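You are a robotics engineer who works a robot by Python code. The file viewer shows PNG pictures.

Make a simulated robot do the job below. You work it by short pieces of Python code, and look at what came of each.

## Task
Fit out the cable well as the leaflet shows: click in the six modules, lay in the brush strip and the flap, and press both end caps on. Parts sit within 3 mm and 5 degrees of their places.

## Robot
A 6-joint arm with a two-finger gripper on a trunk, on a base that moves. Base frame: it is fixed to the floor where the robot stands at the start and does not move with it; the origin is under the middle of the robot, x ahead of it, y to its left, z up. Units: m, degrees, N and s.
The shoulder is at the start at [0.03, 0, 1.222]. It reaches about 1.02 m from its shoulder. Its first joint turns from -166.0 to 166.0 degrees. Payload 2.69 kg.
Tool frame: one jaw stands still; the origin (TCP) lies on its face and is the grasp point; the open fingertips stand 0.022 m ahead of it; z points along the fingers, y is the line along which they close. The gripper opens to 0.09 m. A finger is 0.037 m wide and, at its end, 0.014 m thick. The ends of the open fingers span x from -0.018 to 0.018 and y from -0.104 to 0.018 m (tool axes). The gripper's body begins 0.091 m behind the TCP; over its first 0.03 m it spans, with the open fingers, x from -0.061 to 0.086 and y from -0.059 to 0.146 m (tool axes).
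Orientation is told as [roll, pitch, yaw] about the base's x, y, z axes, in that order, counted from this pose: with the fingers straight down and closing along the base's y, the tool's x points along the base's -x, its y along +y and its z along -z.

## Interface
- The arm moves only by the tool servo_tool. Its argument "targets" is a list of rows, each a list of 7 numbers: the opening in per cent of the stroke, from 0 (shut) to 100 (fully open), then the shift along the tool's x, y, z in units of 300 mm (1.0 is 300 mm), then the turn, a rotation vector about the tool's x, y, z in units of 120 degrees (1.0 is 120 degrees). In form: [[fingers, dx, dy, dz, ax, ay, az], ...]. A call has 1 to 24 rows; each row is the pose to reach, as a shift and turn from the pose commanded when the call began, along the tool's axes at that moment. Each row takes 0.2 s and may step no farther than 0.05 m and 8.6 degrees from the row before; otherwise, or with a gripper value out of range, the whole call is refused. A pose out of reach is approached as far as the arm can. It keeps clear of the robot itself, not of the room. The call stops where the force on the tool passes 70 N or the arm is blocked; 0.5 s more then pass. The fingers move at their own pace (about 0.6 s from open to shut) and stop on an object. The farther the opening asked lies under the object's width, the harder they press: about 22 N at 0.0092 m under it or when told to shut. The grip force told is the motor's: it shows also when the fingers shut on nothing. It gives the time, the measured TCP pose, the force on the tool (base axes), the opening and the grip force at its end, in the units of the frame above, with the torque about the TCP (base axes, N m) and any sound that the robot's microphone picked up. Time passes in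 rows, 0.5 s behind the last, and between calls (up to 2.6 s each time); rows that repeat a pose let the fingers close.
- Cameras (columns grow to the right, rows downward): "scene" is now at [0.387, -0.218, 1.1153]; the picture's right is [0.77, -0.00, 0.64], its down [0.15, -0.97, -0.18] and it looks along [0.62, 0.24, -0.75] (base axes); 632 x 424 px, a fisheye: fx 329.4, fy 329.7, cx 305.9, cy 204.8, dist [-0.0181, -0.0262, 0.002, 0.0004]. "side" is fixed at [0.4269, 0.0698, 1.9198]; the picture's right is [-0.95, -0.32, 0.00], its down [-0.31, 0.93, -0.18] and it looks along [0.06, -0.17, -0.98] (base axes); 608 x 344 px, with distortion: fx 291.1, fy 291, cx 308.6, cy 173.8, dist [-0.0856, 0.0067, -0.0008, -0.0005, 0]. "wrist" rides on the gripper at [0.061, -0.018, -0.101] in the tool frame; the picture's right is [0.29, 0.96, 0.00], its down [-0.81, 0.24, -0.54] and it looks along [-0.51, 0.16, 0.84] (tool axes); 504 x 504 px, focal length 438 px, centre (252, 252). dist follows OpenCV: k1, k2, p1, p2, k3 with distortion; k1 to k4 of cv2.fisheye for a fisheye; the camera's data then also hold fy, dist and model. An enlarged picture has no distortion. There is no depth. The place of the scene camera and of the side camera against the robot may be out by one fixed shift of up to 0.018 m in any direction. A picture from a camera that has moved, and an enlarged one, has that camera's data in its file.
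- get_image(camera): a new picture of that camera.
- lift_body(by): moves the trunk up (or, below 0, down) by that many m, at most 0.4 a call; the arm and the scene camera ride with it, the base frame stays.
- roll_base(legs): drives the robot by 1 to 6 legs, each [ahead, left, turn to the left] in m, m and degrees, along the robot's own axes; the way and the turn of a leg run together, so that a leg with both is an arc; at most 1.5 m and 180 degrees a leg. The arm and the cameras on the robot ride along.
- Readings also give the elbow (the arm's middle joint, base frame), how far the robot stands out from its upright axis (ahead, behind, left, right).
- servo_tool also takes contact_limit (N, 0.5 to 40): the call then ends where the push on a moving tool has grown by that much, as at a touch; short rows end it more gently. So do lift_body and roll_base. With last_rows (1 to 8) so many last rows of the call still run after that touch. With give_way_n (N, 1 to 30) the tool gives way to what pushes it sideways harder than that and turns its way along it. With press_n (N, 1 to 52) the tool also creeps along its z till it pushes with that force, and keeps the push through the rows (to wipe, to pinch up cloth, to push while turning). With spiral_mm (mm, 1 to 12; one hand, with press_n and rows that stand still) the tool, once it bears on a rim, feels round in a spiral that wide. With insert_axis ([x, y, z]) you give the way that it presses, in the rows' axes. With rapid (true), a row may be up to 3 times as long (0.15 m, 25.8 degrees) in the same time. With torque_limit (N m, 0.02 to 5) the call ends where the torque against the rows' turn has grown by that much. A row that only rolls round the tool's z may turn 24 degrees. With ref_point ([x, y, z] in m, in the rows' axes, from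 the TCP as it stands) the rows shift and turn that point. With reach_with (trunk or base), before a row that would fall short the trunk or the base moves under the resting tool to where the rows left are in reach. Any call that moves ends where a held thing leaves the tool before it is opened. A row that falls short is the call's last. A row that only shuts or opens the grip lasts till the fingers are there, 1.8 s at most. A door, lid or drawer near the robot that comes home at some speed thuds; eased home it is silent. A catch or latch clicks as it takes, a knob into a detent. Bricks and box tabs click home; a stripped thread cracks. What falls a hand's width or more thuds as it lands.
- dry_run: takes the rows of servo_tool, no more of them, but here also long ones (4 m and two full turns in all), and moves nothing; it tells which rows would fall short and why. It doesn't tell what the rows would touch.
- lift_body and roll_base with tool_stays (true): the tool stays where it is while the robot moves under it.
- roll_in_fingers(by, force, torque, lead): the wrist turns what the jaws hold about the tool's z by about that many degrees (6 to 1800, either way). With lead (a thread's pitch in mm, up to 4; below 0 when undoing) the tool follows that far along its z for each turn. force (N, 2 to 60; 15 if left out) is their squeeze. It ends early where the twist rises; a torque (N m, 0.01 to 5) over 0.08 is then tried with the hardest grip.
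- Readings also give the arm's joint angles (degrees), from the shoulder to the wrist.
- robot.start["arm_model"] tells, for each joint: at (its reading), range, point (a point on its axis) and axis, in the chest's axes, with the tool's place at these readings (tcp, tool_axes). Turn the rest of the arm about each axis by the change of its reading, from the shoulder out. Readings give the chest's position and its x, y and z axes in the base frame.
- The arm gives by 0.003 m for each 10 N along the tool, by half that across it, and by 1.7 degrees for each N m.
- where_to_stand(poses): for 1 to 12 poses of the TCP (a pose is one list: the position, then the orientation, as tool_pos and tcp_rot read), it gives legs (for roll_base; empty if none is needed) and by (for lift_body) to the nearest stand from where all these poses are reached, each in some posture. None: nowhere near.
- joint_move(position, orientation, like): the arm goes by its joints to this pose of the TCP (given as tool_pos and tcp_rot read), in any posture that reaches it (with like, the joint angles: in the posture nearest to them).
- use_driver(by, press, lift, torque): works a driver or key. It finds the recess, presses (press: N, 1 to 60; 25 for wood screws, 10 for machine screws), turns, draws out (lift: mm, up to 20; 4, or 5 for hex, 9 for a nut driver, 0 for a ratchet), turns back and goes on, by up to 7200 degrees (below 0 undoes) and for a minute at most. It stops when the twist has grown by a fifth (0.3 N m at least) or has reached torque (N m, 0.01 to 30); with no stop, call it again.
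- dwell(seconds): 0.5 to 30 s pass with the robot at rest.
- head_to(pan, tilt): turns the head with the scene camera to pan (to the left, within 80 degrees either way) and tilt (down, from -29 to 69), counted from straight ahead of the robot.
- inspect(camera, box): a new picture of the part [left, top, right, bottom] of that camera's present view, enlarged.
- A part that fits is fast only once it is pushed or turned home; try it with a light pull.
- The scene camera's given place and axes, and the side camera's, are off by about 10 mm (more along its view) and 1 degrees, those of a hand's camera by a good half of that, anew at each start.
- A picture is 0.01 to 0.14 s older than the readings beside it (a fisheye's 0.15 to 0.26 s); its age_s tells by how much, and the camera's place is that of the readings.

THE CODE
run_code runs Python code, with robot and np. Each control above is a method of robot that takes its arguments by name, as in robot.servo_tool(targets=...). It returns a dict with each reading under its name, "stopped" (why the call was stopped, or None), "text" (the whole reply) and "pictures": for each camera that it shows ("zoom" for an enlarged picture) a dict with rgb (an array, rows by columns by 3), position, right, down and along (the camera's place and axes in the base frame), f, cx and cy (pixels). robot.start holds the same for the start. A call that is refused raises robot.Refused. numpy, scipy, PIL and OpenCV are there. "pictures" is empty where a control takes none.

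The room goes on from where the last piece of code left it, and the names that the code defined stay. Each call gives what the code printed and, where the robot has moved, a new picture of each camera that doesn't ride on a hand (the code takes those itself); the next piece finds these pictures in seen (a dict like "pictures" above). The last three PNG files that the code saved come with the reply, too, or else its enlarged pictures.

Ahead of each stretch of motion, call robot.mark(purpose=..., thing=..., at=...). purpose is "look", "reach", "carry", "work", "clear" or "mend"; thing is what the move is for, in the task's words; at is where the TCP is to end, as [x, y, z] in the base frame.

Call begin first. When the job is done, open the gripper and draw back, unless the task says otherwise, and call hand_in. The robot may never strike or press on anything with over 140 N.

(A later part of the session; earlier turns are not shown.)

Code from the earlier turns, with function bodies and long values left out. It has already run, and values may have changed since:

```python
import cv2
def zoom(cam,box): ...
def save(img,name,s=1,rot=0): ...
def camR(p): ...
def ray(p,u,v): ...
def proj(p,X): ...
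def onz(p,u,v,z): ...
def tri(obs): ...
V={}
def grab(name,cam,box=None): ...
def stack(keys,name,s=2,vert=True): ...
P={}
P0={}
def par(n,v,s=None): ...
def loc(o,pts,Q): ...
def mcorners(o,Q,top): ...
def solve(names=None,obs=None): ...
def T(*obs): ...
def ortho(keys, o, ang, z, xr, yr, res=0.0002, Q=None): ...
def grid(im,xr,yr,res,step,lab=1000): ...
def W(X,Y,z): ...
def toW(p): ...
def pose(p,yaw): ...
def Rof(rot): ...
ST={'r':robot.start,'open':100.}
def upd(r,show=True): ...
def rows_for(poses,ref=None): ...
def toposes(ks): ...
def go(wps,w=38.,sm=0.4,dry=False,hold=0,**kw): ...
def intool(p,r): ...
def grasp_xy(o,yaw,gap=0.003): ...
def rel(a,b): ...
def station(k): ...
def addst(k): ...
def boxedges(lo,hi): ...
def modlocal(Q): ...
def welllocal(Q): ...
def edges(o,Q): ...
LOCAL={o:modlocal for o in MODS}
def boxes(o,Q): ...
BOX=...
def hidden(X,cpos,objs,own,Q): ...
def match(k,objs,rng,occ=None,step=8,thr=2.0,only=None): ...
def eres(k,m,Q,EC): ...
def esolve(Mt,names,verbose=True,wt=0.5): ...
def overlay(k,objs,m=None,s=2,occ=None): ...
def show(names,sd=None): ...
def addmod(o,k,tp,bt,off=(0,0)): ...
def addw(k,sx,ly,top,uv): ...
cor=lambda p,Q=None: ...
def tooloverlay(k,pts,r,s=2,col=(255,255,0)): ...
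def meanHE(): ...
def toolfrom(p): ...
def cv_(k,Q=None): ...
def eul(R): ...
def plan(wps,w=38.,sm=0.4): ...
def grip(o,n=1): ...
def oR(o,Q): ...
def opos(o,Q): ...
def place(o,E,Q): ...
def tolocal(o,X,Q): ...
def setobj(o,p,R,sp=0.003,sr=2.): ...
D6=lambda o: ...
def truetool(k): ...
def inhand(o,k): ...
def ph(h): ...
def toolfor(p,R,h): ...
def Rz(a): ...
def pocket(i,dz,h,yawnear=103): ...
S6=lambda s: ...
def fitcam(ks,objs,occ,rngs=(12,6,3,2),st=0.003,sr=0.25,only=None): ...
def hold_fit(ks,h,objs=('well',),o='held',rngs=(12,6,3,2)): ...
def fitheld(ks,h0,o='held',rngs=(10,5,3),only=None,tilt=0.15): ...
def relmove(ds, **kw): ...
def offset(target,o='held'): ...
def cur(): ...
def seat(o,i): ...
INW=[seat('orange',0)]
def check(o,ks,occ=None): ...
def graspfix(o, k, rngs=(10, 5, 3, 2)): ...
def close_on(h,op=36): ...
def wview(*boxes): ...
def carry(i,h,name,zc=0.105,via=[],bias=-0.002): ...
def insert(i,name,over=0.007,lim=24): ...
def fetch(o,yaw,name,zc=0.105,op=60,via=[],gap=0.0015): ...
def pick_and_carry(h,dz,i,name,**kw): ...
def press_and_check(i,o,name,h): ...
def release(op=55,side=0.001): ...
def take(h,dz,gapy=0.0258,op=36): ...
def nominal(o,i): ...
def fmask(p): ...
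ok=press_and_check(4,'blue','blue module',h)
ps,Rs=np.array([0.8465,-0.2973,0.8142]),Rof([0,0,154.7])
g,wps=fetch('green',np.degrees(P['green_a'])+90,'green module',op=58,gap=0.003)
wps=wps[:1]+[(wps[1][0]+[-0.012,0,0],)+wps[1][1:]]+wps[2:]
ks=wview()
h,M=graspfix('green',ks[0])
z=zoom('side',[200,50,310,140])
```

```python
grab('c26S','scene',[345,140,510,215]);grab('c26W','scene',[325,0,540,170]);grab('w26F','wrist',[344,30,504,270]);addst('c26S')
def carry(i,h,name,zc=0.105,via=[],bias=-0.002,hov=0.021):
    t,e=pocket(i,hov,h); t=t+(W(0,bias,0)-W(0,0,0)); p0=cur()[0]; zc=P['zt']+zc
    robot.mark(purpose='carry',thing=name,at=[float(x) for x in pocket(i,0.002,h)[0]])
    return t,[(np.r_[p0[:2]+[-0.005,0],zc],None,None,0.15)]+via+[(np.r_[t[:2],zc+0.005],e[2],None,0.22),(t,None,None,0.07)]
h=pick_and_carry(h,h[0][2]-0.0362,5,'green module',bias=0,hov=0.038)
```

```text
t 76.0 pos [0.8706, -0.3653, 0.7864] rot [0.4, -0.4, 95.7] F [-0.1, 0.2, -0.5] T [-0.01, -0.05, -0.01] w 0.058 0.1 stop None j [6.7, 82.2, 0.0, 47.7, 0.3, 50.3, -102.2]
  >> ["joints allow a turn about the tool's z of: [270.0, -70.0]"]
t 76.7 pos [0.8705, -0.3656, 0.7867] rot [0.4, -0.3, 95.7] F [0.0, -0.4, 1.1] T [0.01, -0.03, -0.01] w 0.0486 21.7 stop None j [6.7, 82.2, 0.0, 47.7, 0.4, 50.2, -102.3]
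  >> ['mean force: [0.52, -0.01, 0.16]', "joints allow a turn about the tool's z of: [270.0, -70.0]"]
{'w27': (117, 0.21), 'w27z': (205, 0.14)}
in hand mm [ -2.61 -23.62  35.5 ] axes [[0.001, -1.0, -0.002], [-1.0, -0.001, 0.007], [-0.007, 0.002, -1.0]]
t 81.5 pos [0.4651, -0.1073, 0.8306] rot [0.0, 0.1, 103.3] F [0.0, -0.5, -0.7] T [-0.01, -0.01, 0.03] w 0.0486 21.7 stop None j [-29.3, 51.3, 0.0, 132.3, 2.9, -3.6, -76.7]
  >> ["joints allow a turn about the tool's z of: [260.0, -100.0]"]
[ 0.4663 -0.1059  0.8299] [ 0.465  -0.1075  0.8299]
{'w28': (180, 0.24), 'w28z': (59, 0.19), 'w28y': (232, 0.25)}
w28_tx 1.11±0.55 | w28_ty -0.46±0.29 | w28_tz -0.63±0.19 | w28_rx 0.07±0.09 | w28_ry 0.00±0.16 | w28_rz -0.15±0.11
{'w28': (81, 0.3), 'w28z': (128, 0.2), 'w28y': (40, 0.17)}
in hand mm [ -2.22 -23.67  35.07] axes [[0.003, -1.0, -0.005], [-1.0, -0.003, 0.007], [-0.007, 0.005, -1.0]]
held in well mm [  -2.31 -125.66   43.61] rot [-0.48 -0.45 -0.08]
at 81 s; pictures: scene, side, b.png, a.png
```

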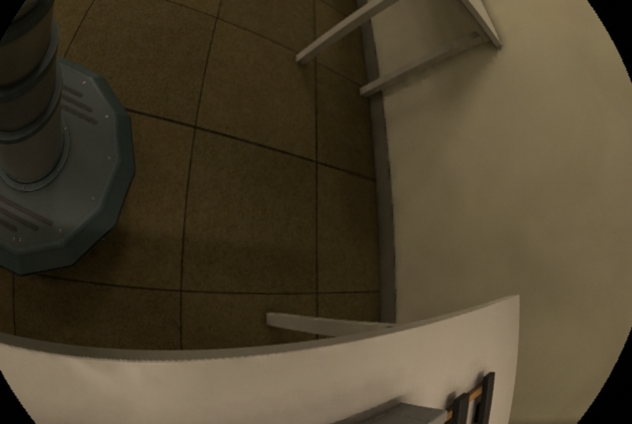

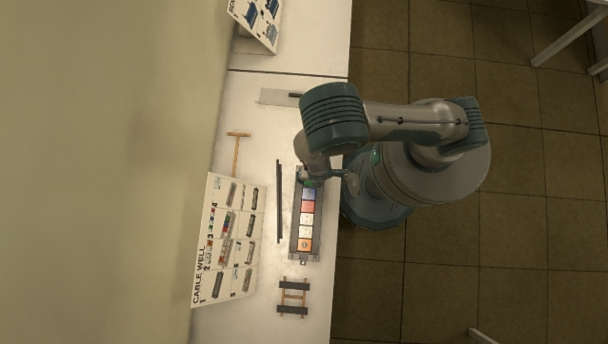

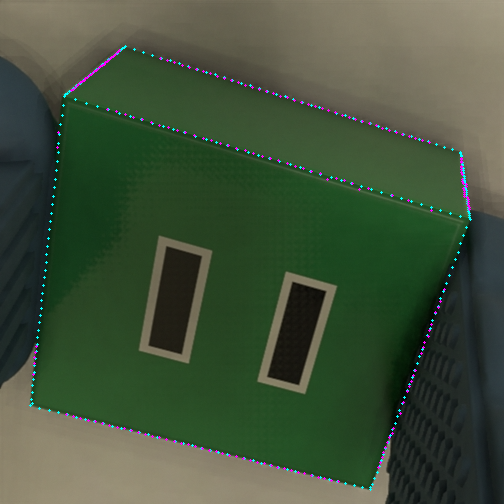

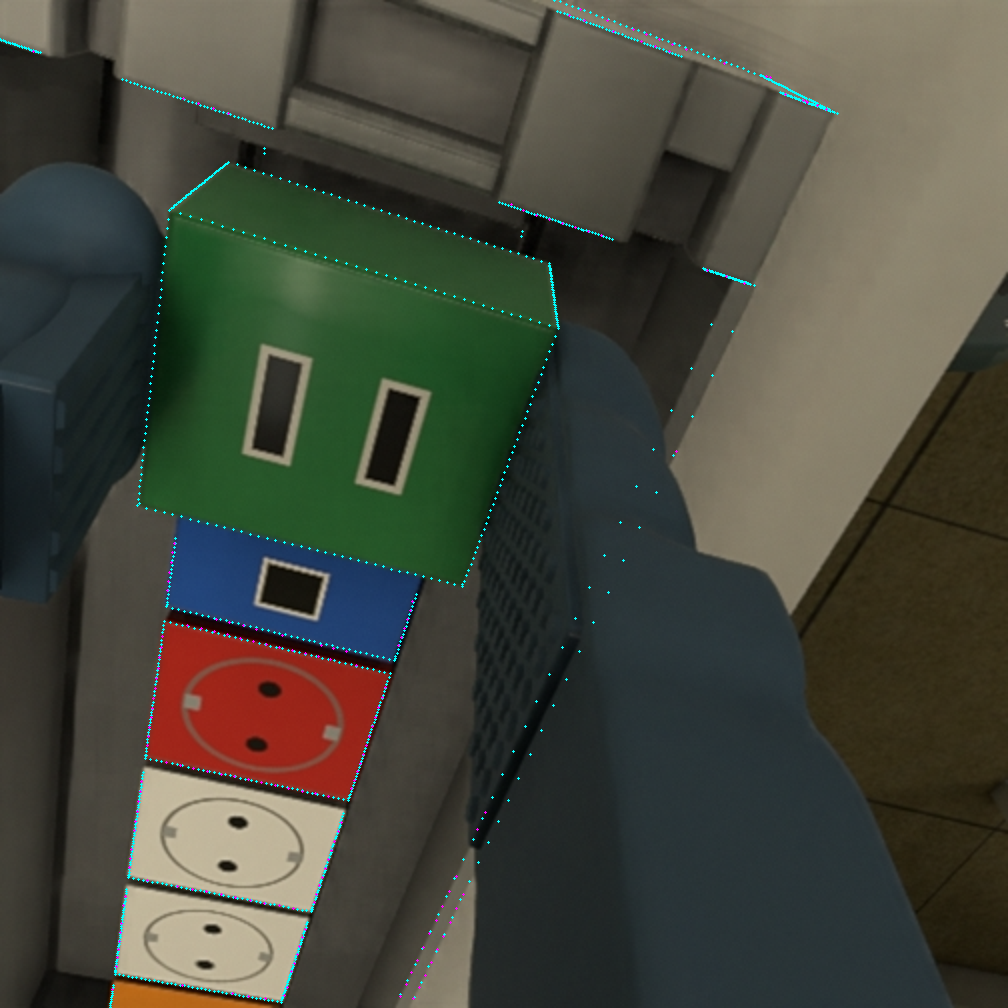

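```python
grab('w28E','wrist',[240,0,440,200]);grab('w28D','wrist',[0,0,200,200])
def insert(i,name,over=0.007,lim=24):
    d,ya=offset(W(0,(2.5-i)*0.049,P['zf'])); print('shift',d,ya)
    robot.mark(purpose='work',thing=name,at=[float(x) for x in cur()[0]+d])
    return relmove([(np.r_[d[:2],-0.003],None,ya)]+[(np.r_[d[:2],z],None,ya) for z in np.linspace(-0.008,d[2]-over,9)],contact_limit=lim)
ok=press_and_check(5,'green','green module',h); print(ok)
```

```text
shift [ 0.0015  0.0036 -0.0383] 0.08516423623787261
t 84.3 pos [0.4661, -0.1048, 0.7917] rot [-0.6, 0.3, 103.1] F [1.5, -2.8, 0.6] T [-0.07, -0.02, -0.02] w 0.0486 21.9 stop stopped in row 10: the force on the tool changed by as much as was asked; the commanded pose now lies on the row's line, as far along as the tool got j [-29.9, 57.4, 0.0, 129.3, 2.8, -7.4, -75.7]
  >> ["joints allow a turn about the tool's z of: [250.0, -100.0]", 'heard: snap', "stopped in row 10: the force on the tool changed by as much as was asked; the commanded pose now lies on the row's line, as far along as the tool got"]
{'w29': (132, 0.25), 'w29z': (31, 0.24), 'w29y': (191, 0.45)}
w29_tx 1.66±0.42 | w29_ty -1.49±0.28 | w29_tz -0.57±0.20 | w29_rx -0.12±0.11 | w29_ry -0.17±0.17 | w29_rz -0.11±0.11
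{'w29': (79, 0.11), 'w29z': (97, 0.9), 'w29y': (46, 0.09)}
in hand mm [ -1.45 -23.67  33.02] axes [[0.012, -1.0, -0.008], [-1.0, -0.012, 0.007], [-0.007, 0.008, -1.0]]
held in well mm [   0.13 -122.84    7.  ] rot [-0.43 -1.05 -0.95]
True
at 84 s; pictures: scene, side, c.png
```

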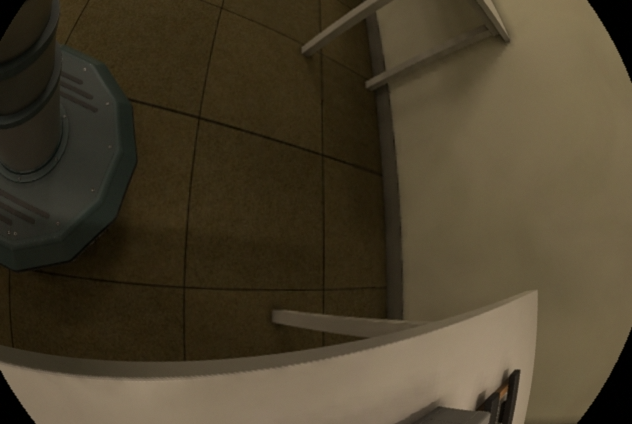

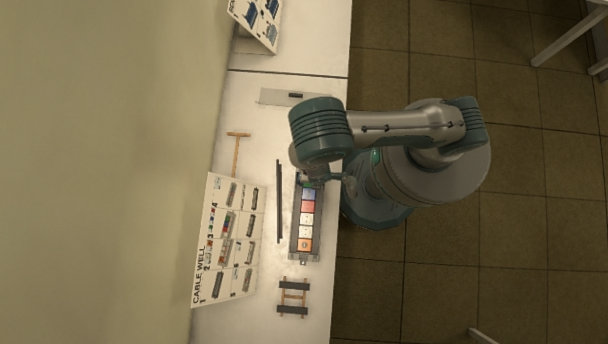

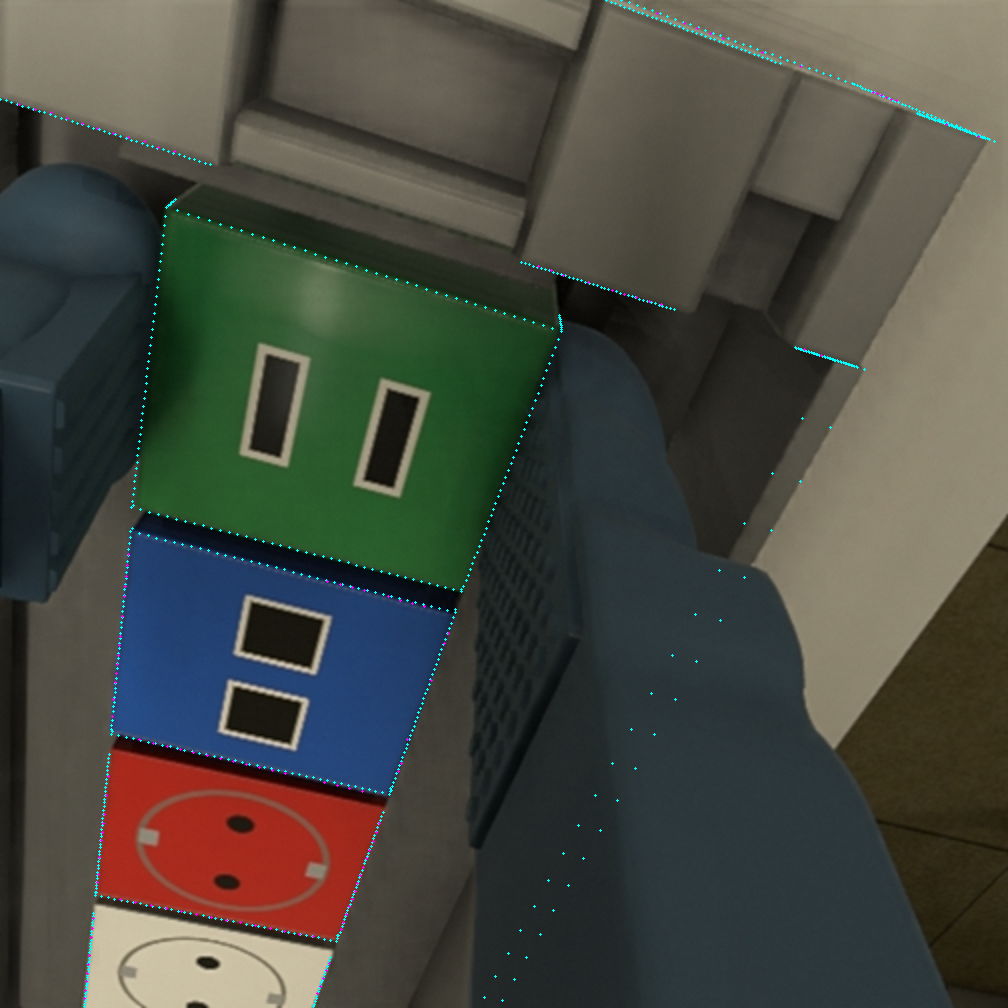

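```python
nominal(INW[-1],5)
grab('w29E','wrist',[310,10,504,204])
def br(k,a=2.2): return cv2.convertScaleAbs(V[k]['rgb'],alpha=a)
im=np.concatenate([np.concatenate([br('c3S'),br('c8S')],1),np.concatenate([br('c3S2'),br('c26S')],1)],0); save(im,'a.png')
save(br('w29E',1.6),'b.png',2); save(br('w16S',2.5),'c.png',2)
```

```text
at 84 s; pictures: a.png, b.png, c.png
```

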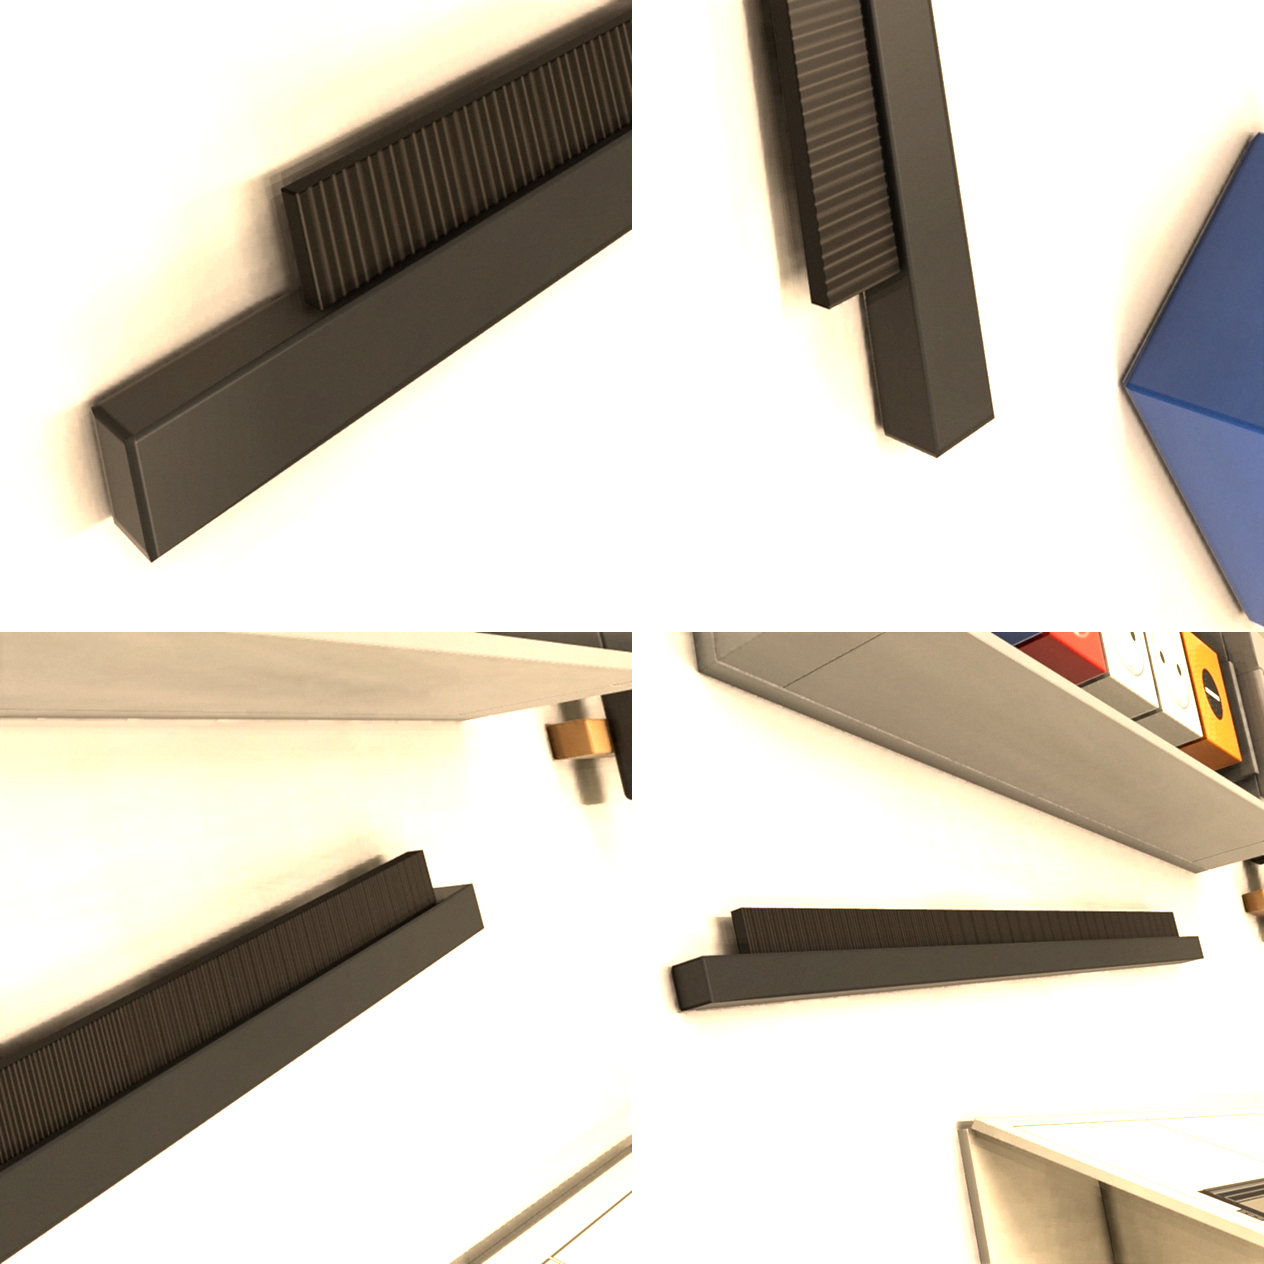

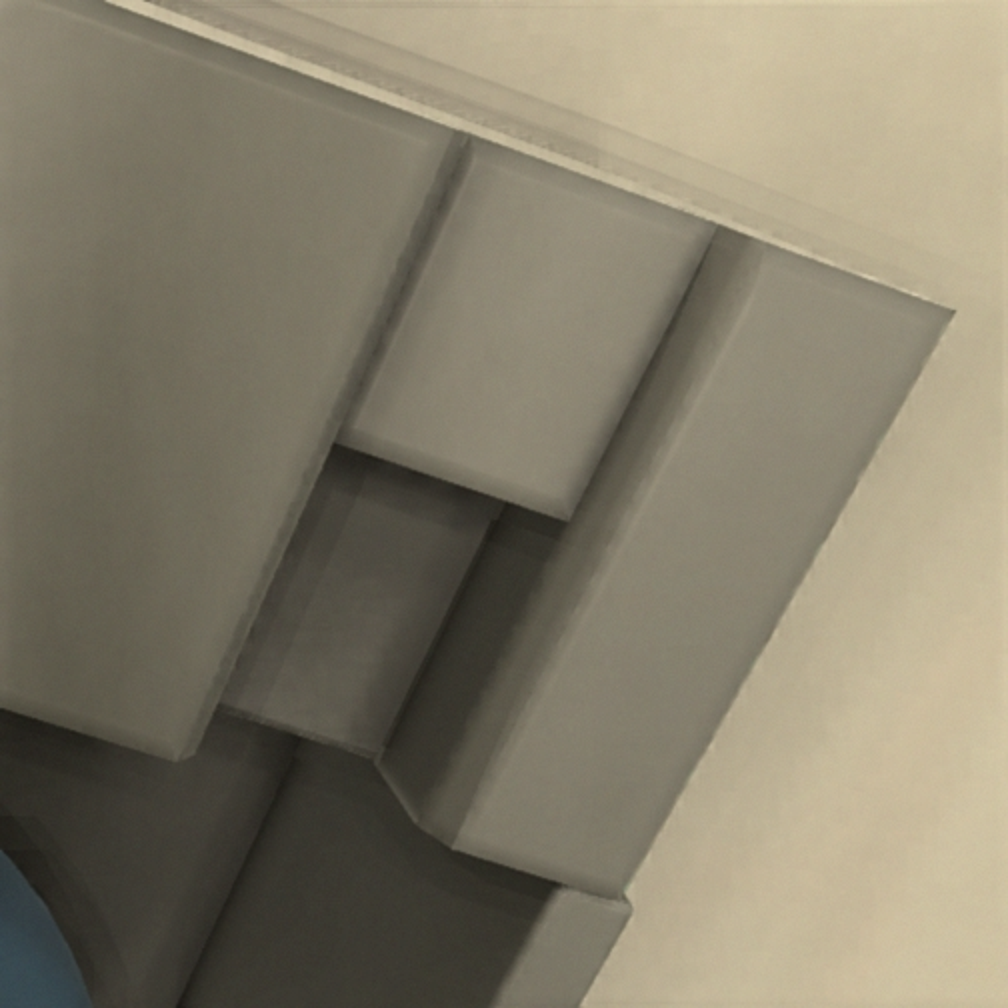

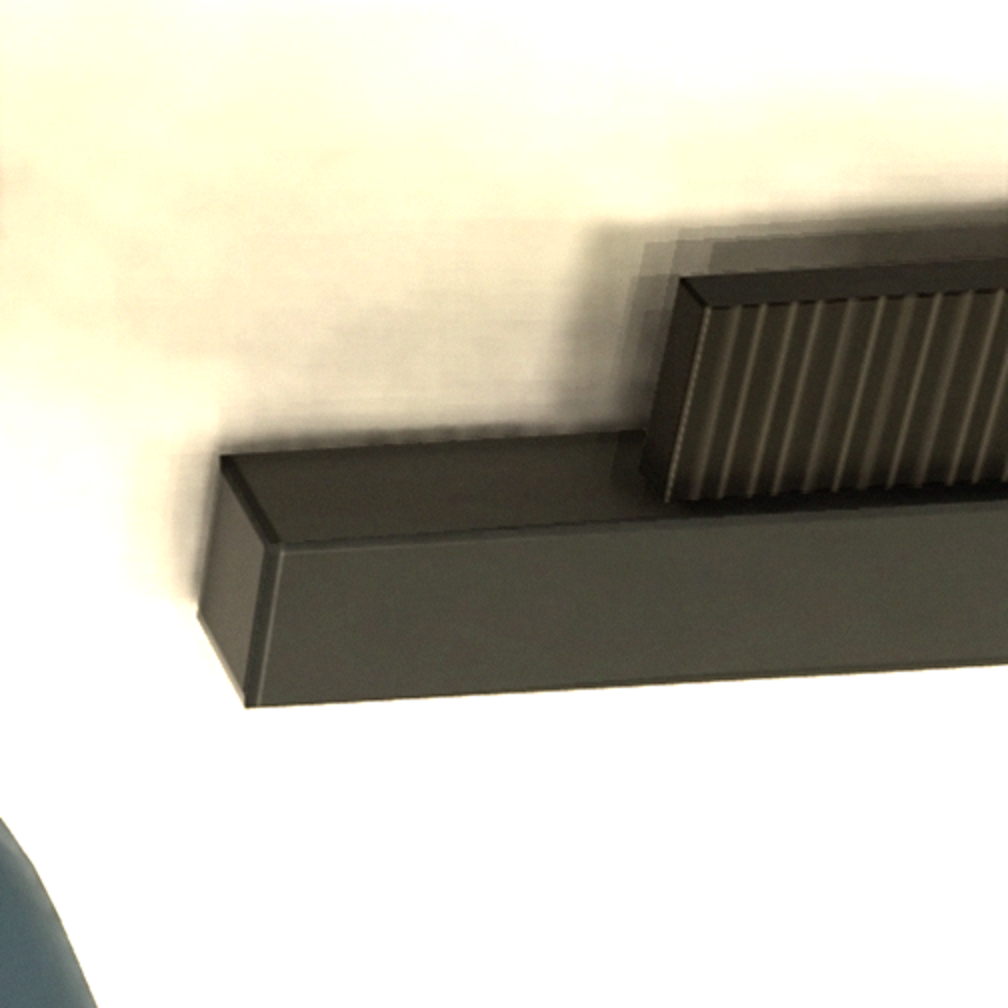

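```python
for n,v in dict(sw=.010,sh=.009,sl=.1665,bw=.011,bl=.149,b0=.0045,b1=.0075).items(): par(n,v,0.002)
BOX['strip']=lambda Q:[((-Q['sw']/2,-Q['sl'],0),(Q['sw']/2,Q['sl'],Q['sh'])),((Q['sw']/2,-Q['bl'],Q['b0']),(Q['sw']/2+Q['bw'],Q['bl'],Q['b1']))]
LOCAL['strip']=lambda Q:np.concatenate([boxedges(*b) for b in BOX['strip'](Q)])
a=onz(cv_('sA'),111/2,(836-692)/2,P['zt']+0.009); save(V['sB']['rgb'],'c.png',2)
im=V['sB']['rgb'].astype(float).mean(2); 
b=onz(cv_('c3S2'),(472+484)/2,(885+928)/2-632,P['zt']+0.009); print(a,b,np.linalg.norm(a-b))
c=(a+b)/2; ang=np.arctan2(*(b-a)[1::-1])+np.pi/2
par('strip_x',c[0]);par('strip_y',c[1]);par('strip_a',ang); P['sl']=P0['sl']=np.linalg.norm(a-b)/2
sv=['sA','sM','sB','c0R','c0B','c2S','c2S2','c3S','c3S2','c8S','c8M','c26S','w16S']
for k in sv: addst(k)
for rng in (14,8,4,3):
    Ms={k:match(k,['strip'],rng,occ=['strip','well'],step=10) for k in sv}
    Mx=dict(Ms)
    for k in ['c8A','c26W']: addst(k); Mx[k]=match(k,['well'],rng,occ=['well']+(INW[:1] if k=='c8A' else INW[:5]),step=14)
    nm=['strip_x','strip_y','strip_a']+(['sw','sh','sl','bw','bl','b0','b1'] if rng<10 else [])+S6('c8')+S6('c26')+S6('w16')
    sd=esolve(Mx,nm,verbose=rng==3)
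show(nm,sd); print(toW(opos('strip',P)))
im=np.concatenate([np.concatenate([overlay(k,['strip'],Ms[k],s=1) for k in kk],1) for kk in (['c3S','c8S'],['c3S2','c26S'])],0); save(im,'a.png')
xr,yr=(-0.065,0.065),(-0.19,-0.14); o=(P['well_x'],P['well_y'])
ims=[grid(ortho([k],o,P['well_a'],P['zt']+P['Hw'],xr,yr,0.000125),xr,yr,0.000125,0.005) for k in ['w29','c2A','c0A']]
save(cv2.convertScaleAbs(np.concatenate(ims,1),alpha=1.3),'b.png')
```

```text
[ 0.6434 -0.1464  0.7599] [0.5295 0.1686 0.7599] 0.33501794683984953
{'sA': (87, 0.56), 'sM': (111, 0.61), 'sB': (27, 0.52), 'c0R': (23, 0.27), 'c0B': (104, 0.53), 'c2S': (62, 0.15), 'c2S2': (77, 0.1), 'c3S': (35, 0.21), 'c3S2': (96, 0.34), 'c8S': (25, 0.27), 'c8M': (55, 0.37), 'c26S': (162, 0.33), 'w16S': (22, 0.49), 'c8A': (31, 0.41), 'c26W': (197, 0.36)}
strip_x 586.59±0.06 | strip_y 11.68±0.11 | strip_a 199.88±0.02 | sw 9.55±0.09 | sh 8.72±0.13 | sl 168.35±0.12 | bw 11.45±0.08 | bl 148.79±0.12 | b0 4.11±0.23 | b1 7.44±0.13 | c8_tx 0.29±0.19 | c8_ty 0.78±0.17 | c8_tz -0.98±0.25 | c8_rx -0.02±0.06 | c8_ry -0.02±0.07 | c8_rz -0.03±0.06 | c26_tx -0.72±0.23 | c26_ty -0.25±0.25 | c26_tz -0.45±0.35 | c26_rx 0.02±0.04 | c26_ry -0.02±0.04 | c26_rz 0.00±0.04 | w16_tx 0.47±0.35 | w16_ty 0.30±0.43 | w16_tz -0.34±0.55 | w16_rx -0.02±0.08 | w16_ry 0.03±0.07 | w16_rz 0.01±0.08
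[ 0.1209 -0.0388  0.    ]
at 84 s; pictures: c.png, a.png, b.png
```

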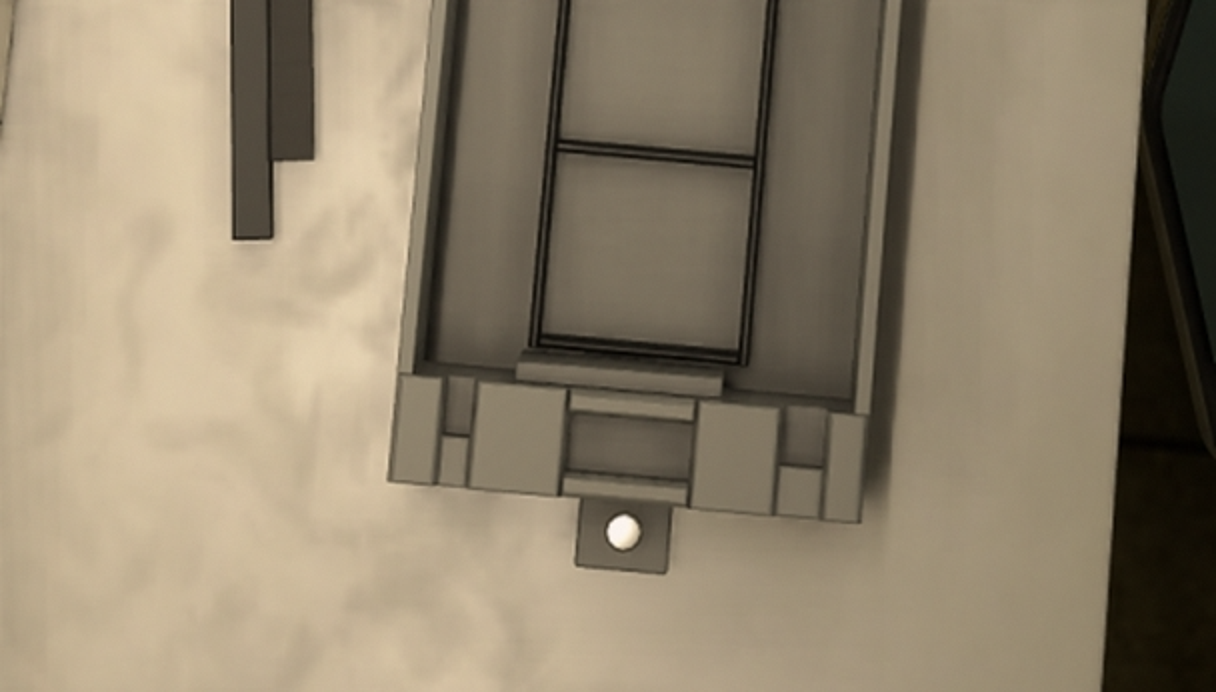

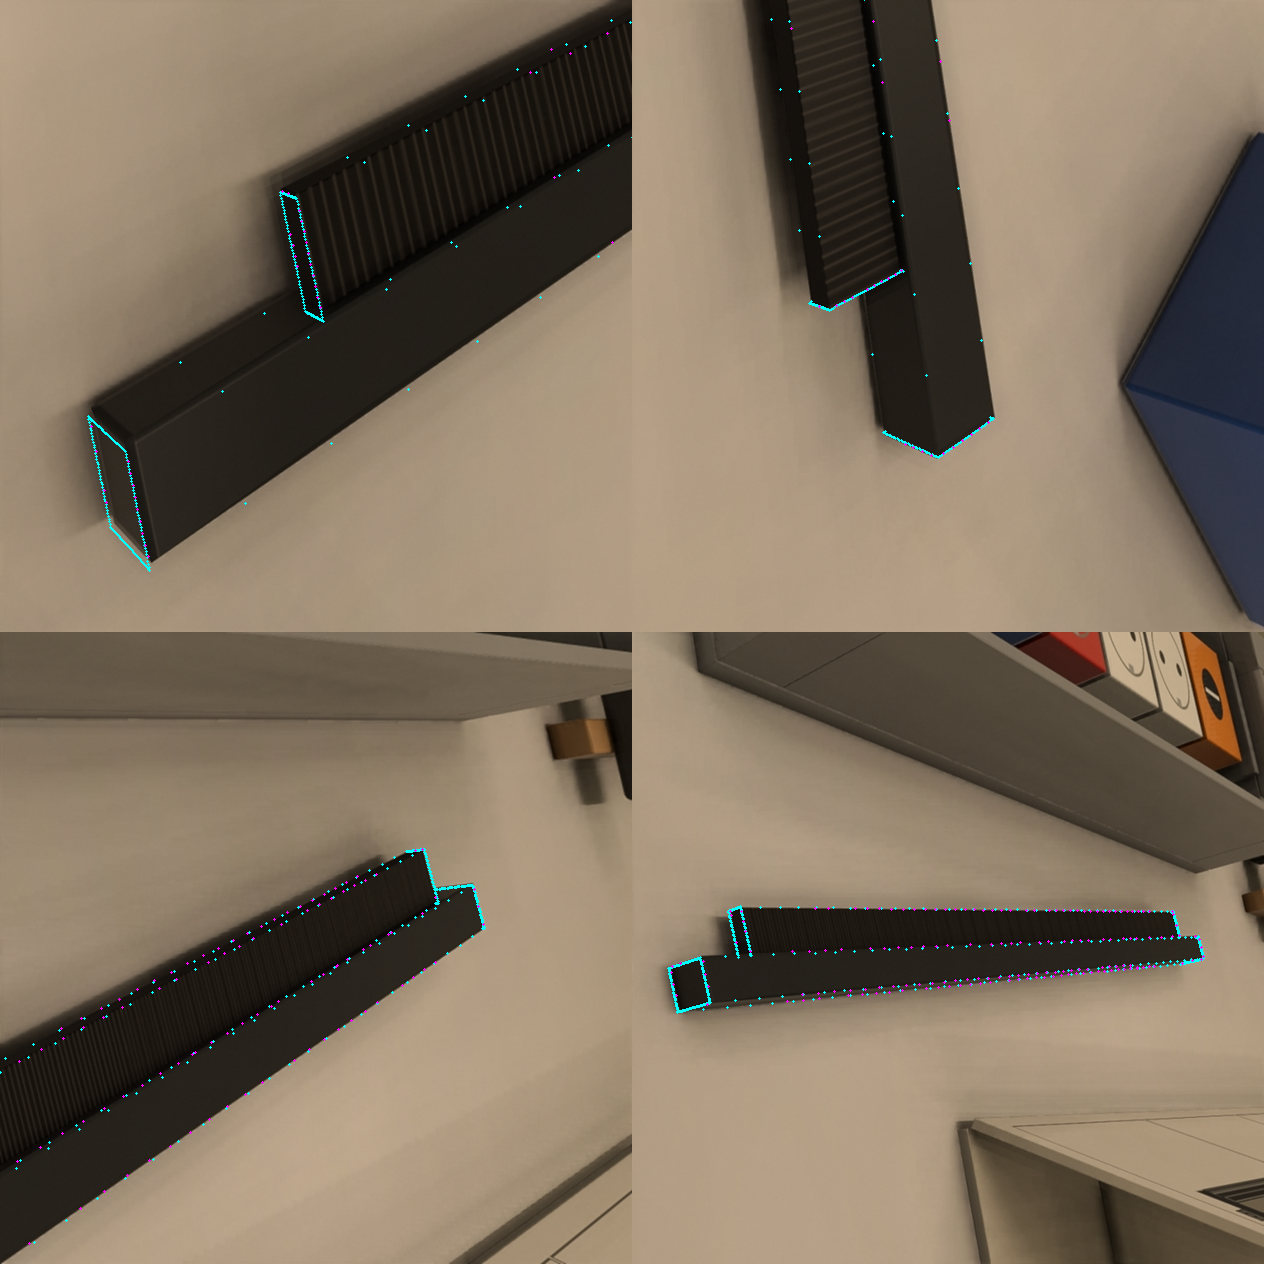

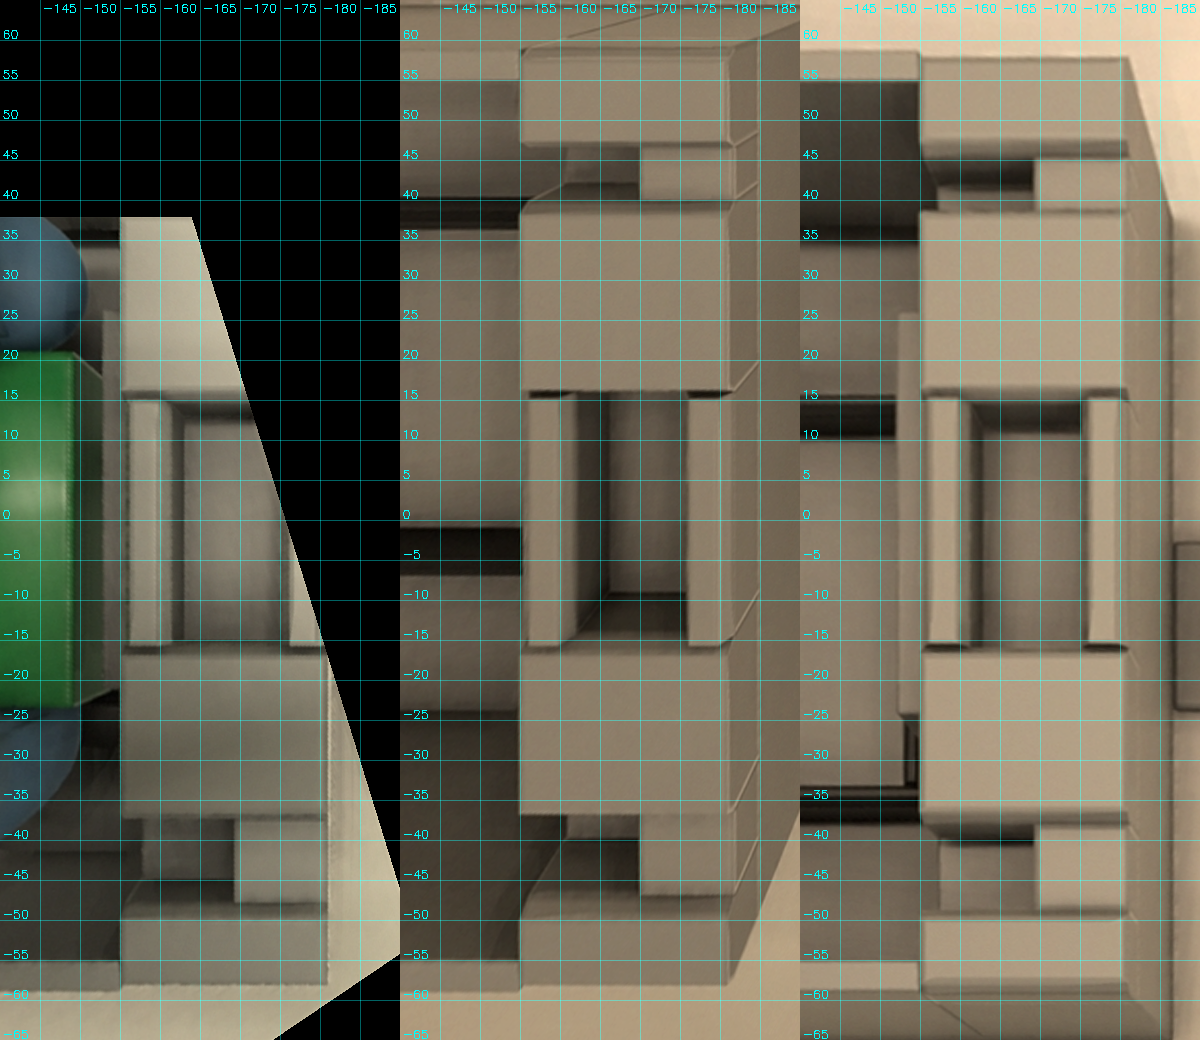

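```python
im=np.concatenate([cv2.convertScaleAbs(V[k]['rgb'][60:360,0:200],alpha=a) for k,a in (('w2',2.5),('w7',2.5),('w5',2.5),('w18',3.5))],1); save(im,'a.png',2.4)
pt,Rt=truetool('w5'); c=cv_('w5'); cp=Rt.T@(c['position']-pt); print(cp)
def bp(u,v,x):
    d=Rt.T@ray(c,u/2,v/2)[1]; return ((cp+d*(x/1000-cp[0])/d[0])*1000).round(1)
for nm,uv in [('w4 tipN',(137,275)),('w4 topN',(55,385)),('w18 tipN',(243,302)),('w18 topN',(143,412)),('w7 tipN',(92,263)),('w4 round',(70,163)),('w18 round',(180,196))]: print(nm,bp(*uv,13),bp(*uv,15),bp(*uv,18))
for nm,uv in [('w4 topF',(48,600)),('w18 topF',(122,622))]: print(nm,bp(*uv,-13),bp(*uv,-15),bp(*uv,-18))
for nm,uv in [('fix tipN',(545,333)),('fix topN',(574,635)),('fix body',(558,322))]: print(nm,bp(*uv,14),bp(*uv,16),bp(*uv,18))
for nm,uv in [('fix tipF',(484,500)),('fix topF',(472,843))]: print(nm,bp(*uv,-14),bp(*uv,-16),bp(*uv,-18))
```

```text
[ 0.0582 -0.0172 -0.1006]
w4 tipN [ 13.  -49.8   2.6] [ 15.  -48.4  -1.9] [ 18.  -46.2  -8.8]
w4 topN [ 13.  -46.9 -26.7] [ 15.  -45.6 -30. ] [ 18.  -43.6 -34.9]
w18 tipN [ 13.  -37.4   3.8] [ 15.  -36.5  -0.9] [ 18.  -35.2  -7.8]
w18 topN [ 13.  -38.7 -27.3] [ 15.  -37.8 -30.5] [ 18.  -36.4 -35.4]
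w7 tipN [ 13.  -55.    2.3] [ 15.  -53.3  -2.2] [ 18.  -50.8  -9.1]
w4 round [ 13.  -70.9  35. ] [ 15.  -68.5  29. ] [ 18. -65.  20.]
w18 round [ 13.  -55.   35.3] [ 15.  -53.3  29.3] [ 18.  -50.8  20.3]
w4 topF [-13.  -46.5 -27.2] [-15.  -47.3 -25.1] [-18.  -48.6 -22. ]
w18 topF [-13.  -38.5 -27.9] [-15.  -39.1 -25.9] [-18.  -40.  -22.8]
fix tipN [14.   2.2 21.5] [16.   1.3 16. ] [18.   0.4 10.5]
fix topN [ 14.    2.4 -45.3] [ 16.    1.5 -47.8] [ 18.    0.6 -50.3]
fix body [14.   4.5 27.9] [16.   3.5 22. ] [18.   2.6 16.2]
fix tipF [-14.    1.4  17.5] [-16.    1.9  20.8] [-18.    2.4  24. ]
fix topF [-14.    1.8 -45.7] [-16.    2.3 -44.2] [-18.    2.9 -42.6]
at 84 s; pictures: a.png
```

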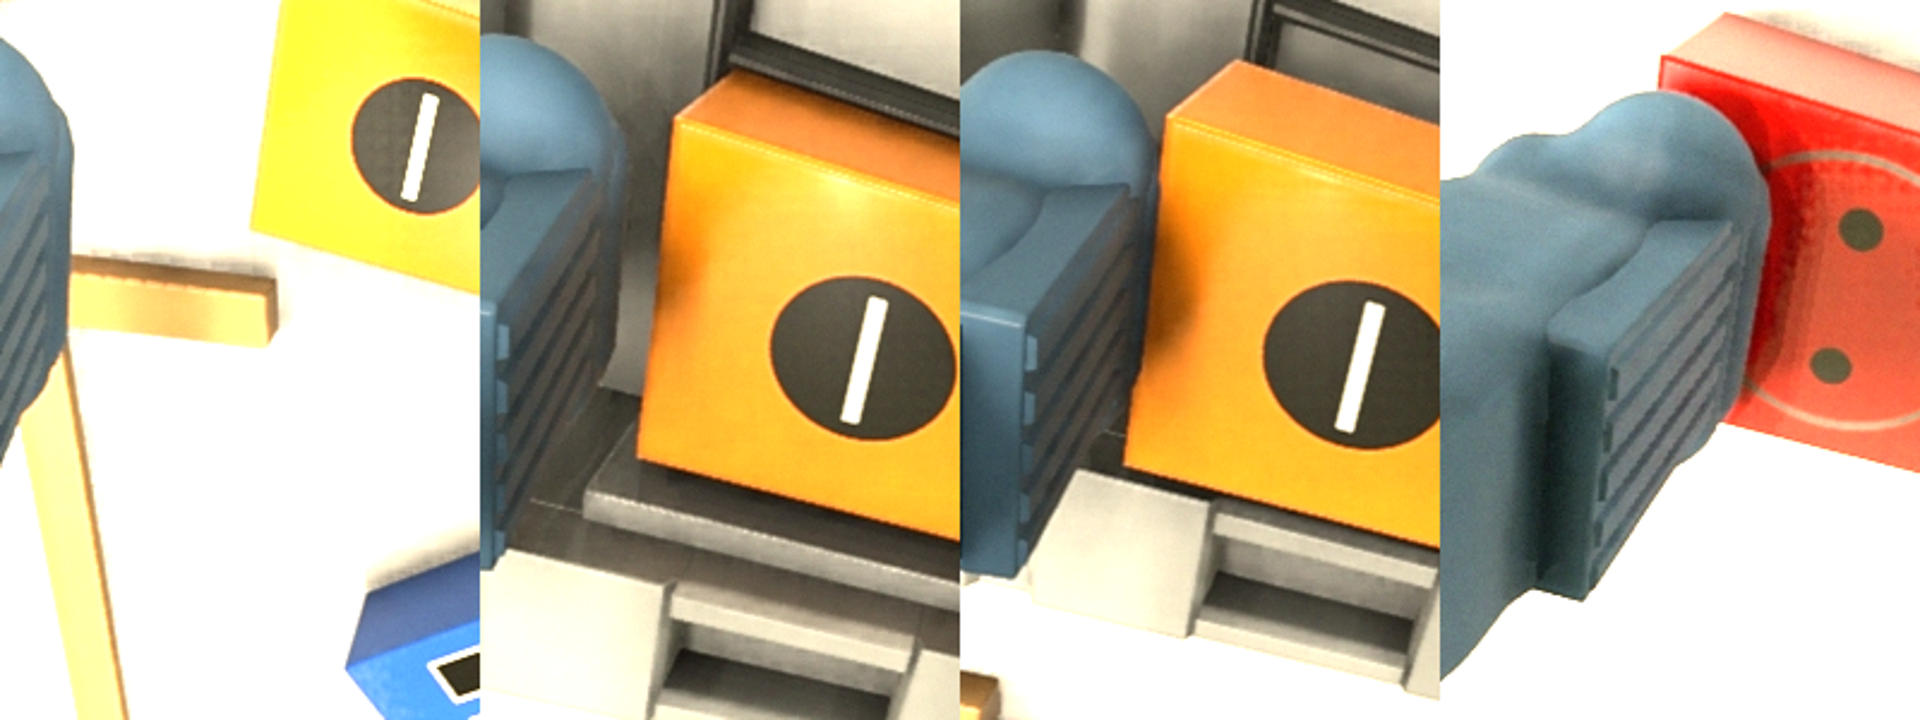

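```python
def plan(wps,w=38.,sm=0.4):
    p0,Rc=cur(); rot=eul(Rc); y0=ST.get('yaw',rot[2]); y0=rot[2]+360*round((y0-rot[2])/360)
    K=[np.r_[p0,rot[0],rot[1],y0,ST['open']]];Ts=[0]
    for p,yaw,o,v in wps:
        e=K[-1][3:6] if yaw is None else np.array(yaw,float) if np.ndim(yaw) else np.array([0,0,yaw])
        k=np.r_[p,e,K[-1][6] if o is None else o/0.9]
        Ts.append(Ts[-1]+max(np.linalg.norm(k[:3]-K[-1][:3])/v,np.linalg.norm(k[3:6]-K[-1][3:6])/w,0.02));K.append(k)
    K=np.array(K);n=int(np.ceil((Ts[-1]+sm)/0.2-1e-6));out=[]
    for i in range(1,n+1):
        t=i*(Ts[-1]+sm)/n; tt=np.linspace(t-sm,t,21)
        out.append(np.array([np.interp(tt,Ts,K[:,j]).mean() for j in range(7)]))
    return out
print('leaflet foot',[toW(onz(cv_('c3S2'),u,v,P['zt'])).round(3) for u,v in [(452,632),(632,505)]], toW(onz(cv_('c26S'),962-632,1128-632,P['zt'])).round(3))
ys=np.degrees(P['strip_a'])-90; es=(6,0,ys); Rs=Rof(es)
# fixed fingertip (tool 0,0.001,0.022) goes 2.5 mm off the brush's edge
tip=place('strip',np.array([[P['sw']/2+P['bw']+0.003,0,0.002]]),P)[0]
gS=tip-Rs@np.array([0,0.001,0.022]); print(gS,toW(gS))
robot.mark(purpose='clear',thing='green module',at=[float(x) for x in cur()[0]+[0,0,0.06]])
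r=release()
p0=cur()[0]
robot.mark(purpose='reach',thing='brush strip',at=[float(x) for x in gS])
wps=[(np.r_[p0[:2],P['zt']+0.10],None,None,0.15),(gS+[0,0,0.035+0.15],es,28,0.2)]
go(wps,dry=True)
r=go(wps)
r=upd(robot.lift_body(by=-0.15)); print(r['text']); print(gS,cur()[0],eul(cur()[1]))
ks=wview([130,0,370,240],[130,270,370,504])
save(overlay(ks[0],['strip','well']),'a.png')
z=zoom('side',[230,140,350,280]);save(z['rgb'],'b.png',2)
```

```text
leaflet foot [array([0.17 , 0.095, 0.   ]), array([0.171, 0.238, 0.   ])] [ 0.172 -0.09   0.   ]
[0.5716 0.0063 0.7747] [ 0.1051 -0.0406  0.0238]
t 85.2 pos [0.4646, -0.1026, 0.7934] rot [-0.1, 0.1, 103.7] F [-0.1, -0.3, -0.4] T [-0.03, 0.01, -0.01] w 0.055 0.1 stop None j [-30.0, 57.1, 0.0, 129.2, 2.1, -6.4, -75.4]
  >> ["joints allow a turn about the tool's z of: [250.0, -100.0]"]
9 rows; every row is in reach
t 87.8 pos [0.5738, 0.006, 0.9587] rot [6.0, 0.0, 109.8] F [-0.2, 0.0, -0.5] T [0.0, 0.0, 0.0] w 0.0276 0.2 stop None j [-33.6, 42.4, 0.0, 105.8, 2.3, 37.4, -77.7]
  >> ["joints allow a turn about the tool's z of: [250.0, -90.0]"]
t 90.2 pos [0.5732, 0.0053, 0.8088] rot [6.0, 0.0, 109.8] F [-0.1, 0.5, 0.6] T [-0.01, -0.03, 0.03] w 0.0276 0.0 stop None j [-33.7, 42.4, 0.0, 105.8, 2.3, 37.4, -77.7]
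time_s: 90.2
tool_pos: [0.5732, 0.0053, 0.8088]
tcp_rot: [6.0, 0.0, 109.8]
wrist_force: [-0.1, 0.5, 0.6]
torque: [-0.01, -0.03, 0.03]
grip_width: 0.0276
gripper_force: 0.0
joint angles: [-33.7, 42.4, 0.0, 105.8, 2.3, 37.4, -77.7]
elbow: [0.4005, -0.1144, 1.3461]
trunk travel left (down, up): [-0.141, 0.399]
robot x, y, heading: [0.1205, -0.2869, 0.7]
stands out: [0.54, 0.27, 0.357, 0.27]
chest position: [0.1242, -0.2848, 1.0721]
chest axes: [[1.0, 0.0062, -0.0028], [-0.0062, 1.0, -0.0017], [0.0028, 0.0017, 1.0]]
head pan, tilt: [-39.5, -13.8]
[0.5716 0.0063 0.7747] [0.5733 0.005  0.8094] [  5.9845   0.061  109.7878]
at 90 s; pictures: scene, side, a.png, b.png
```

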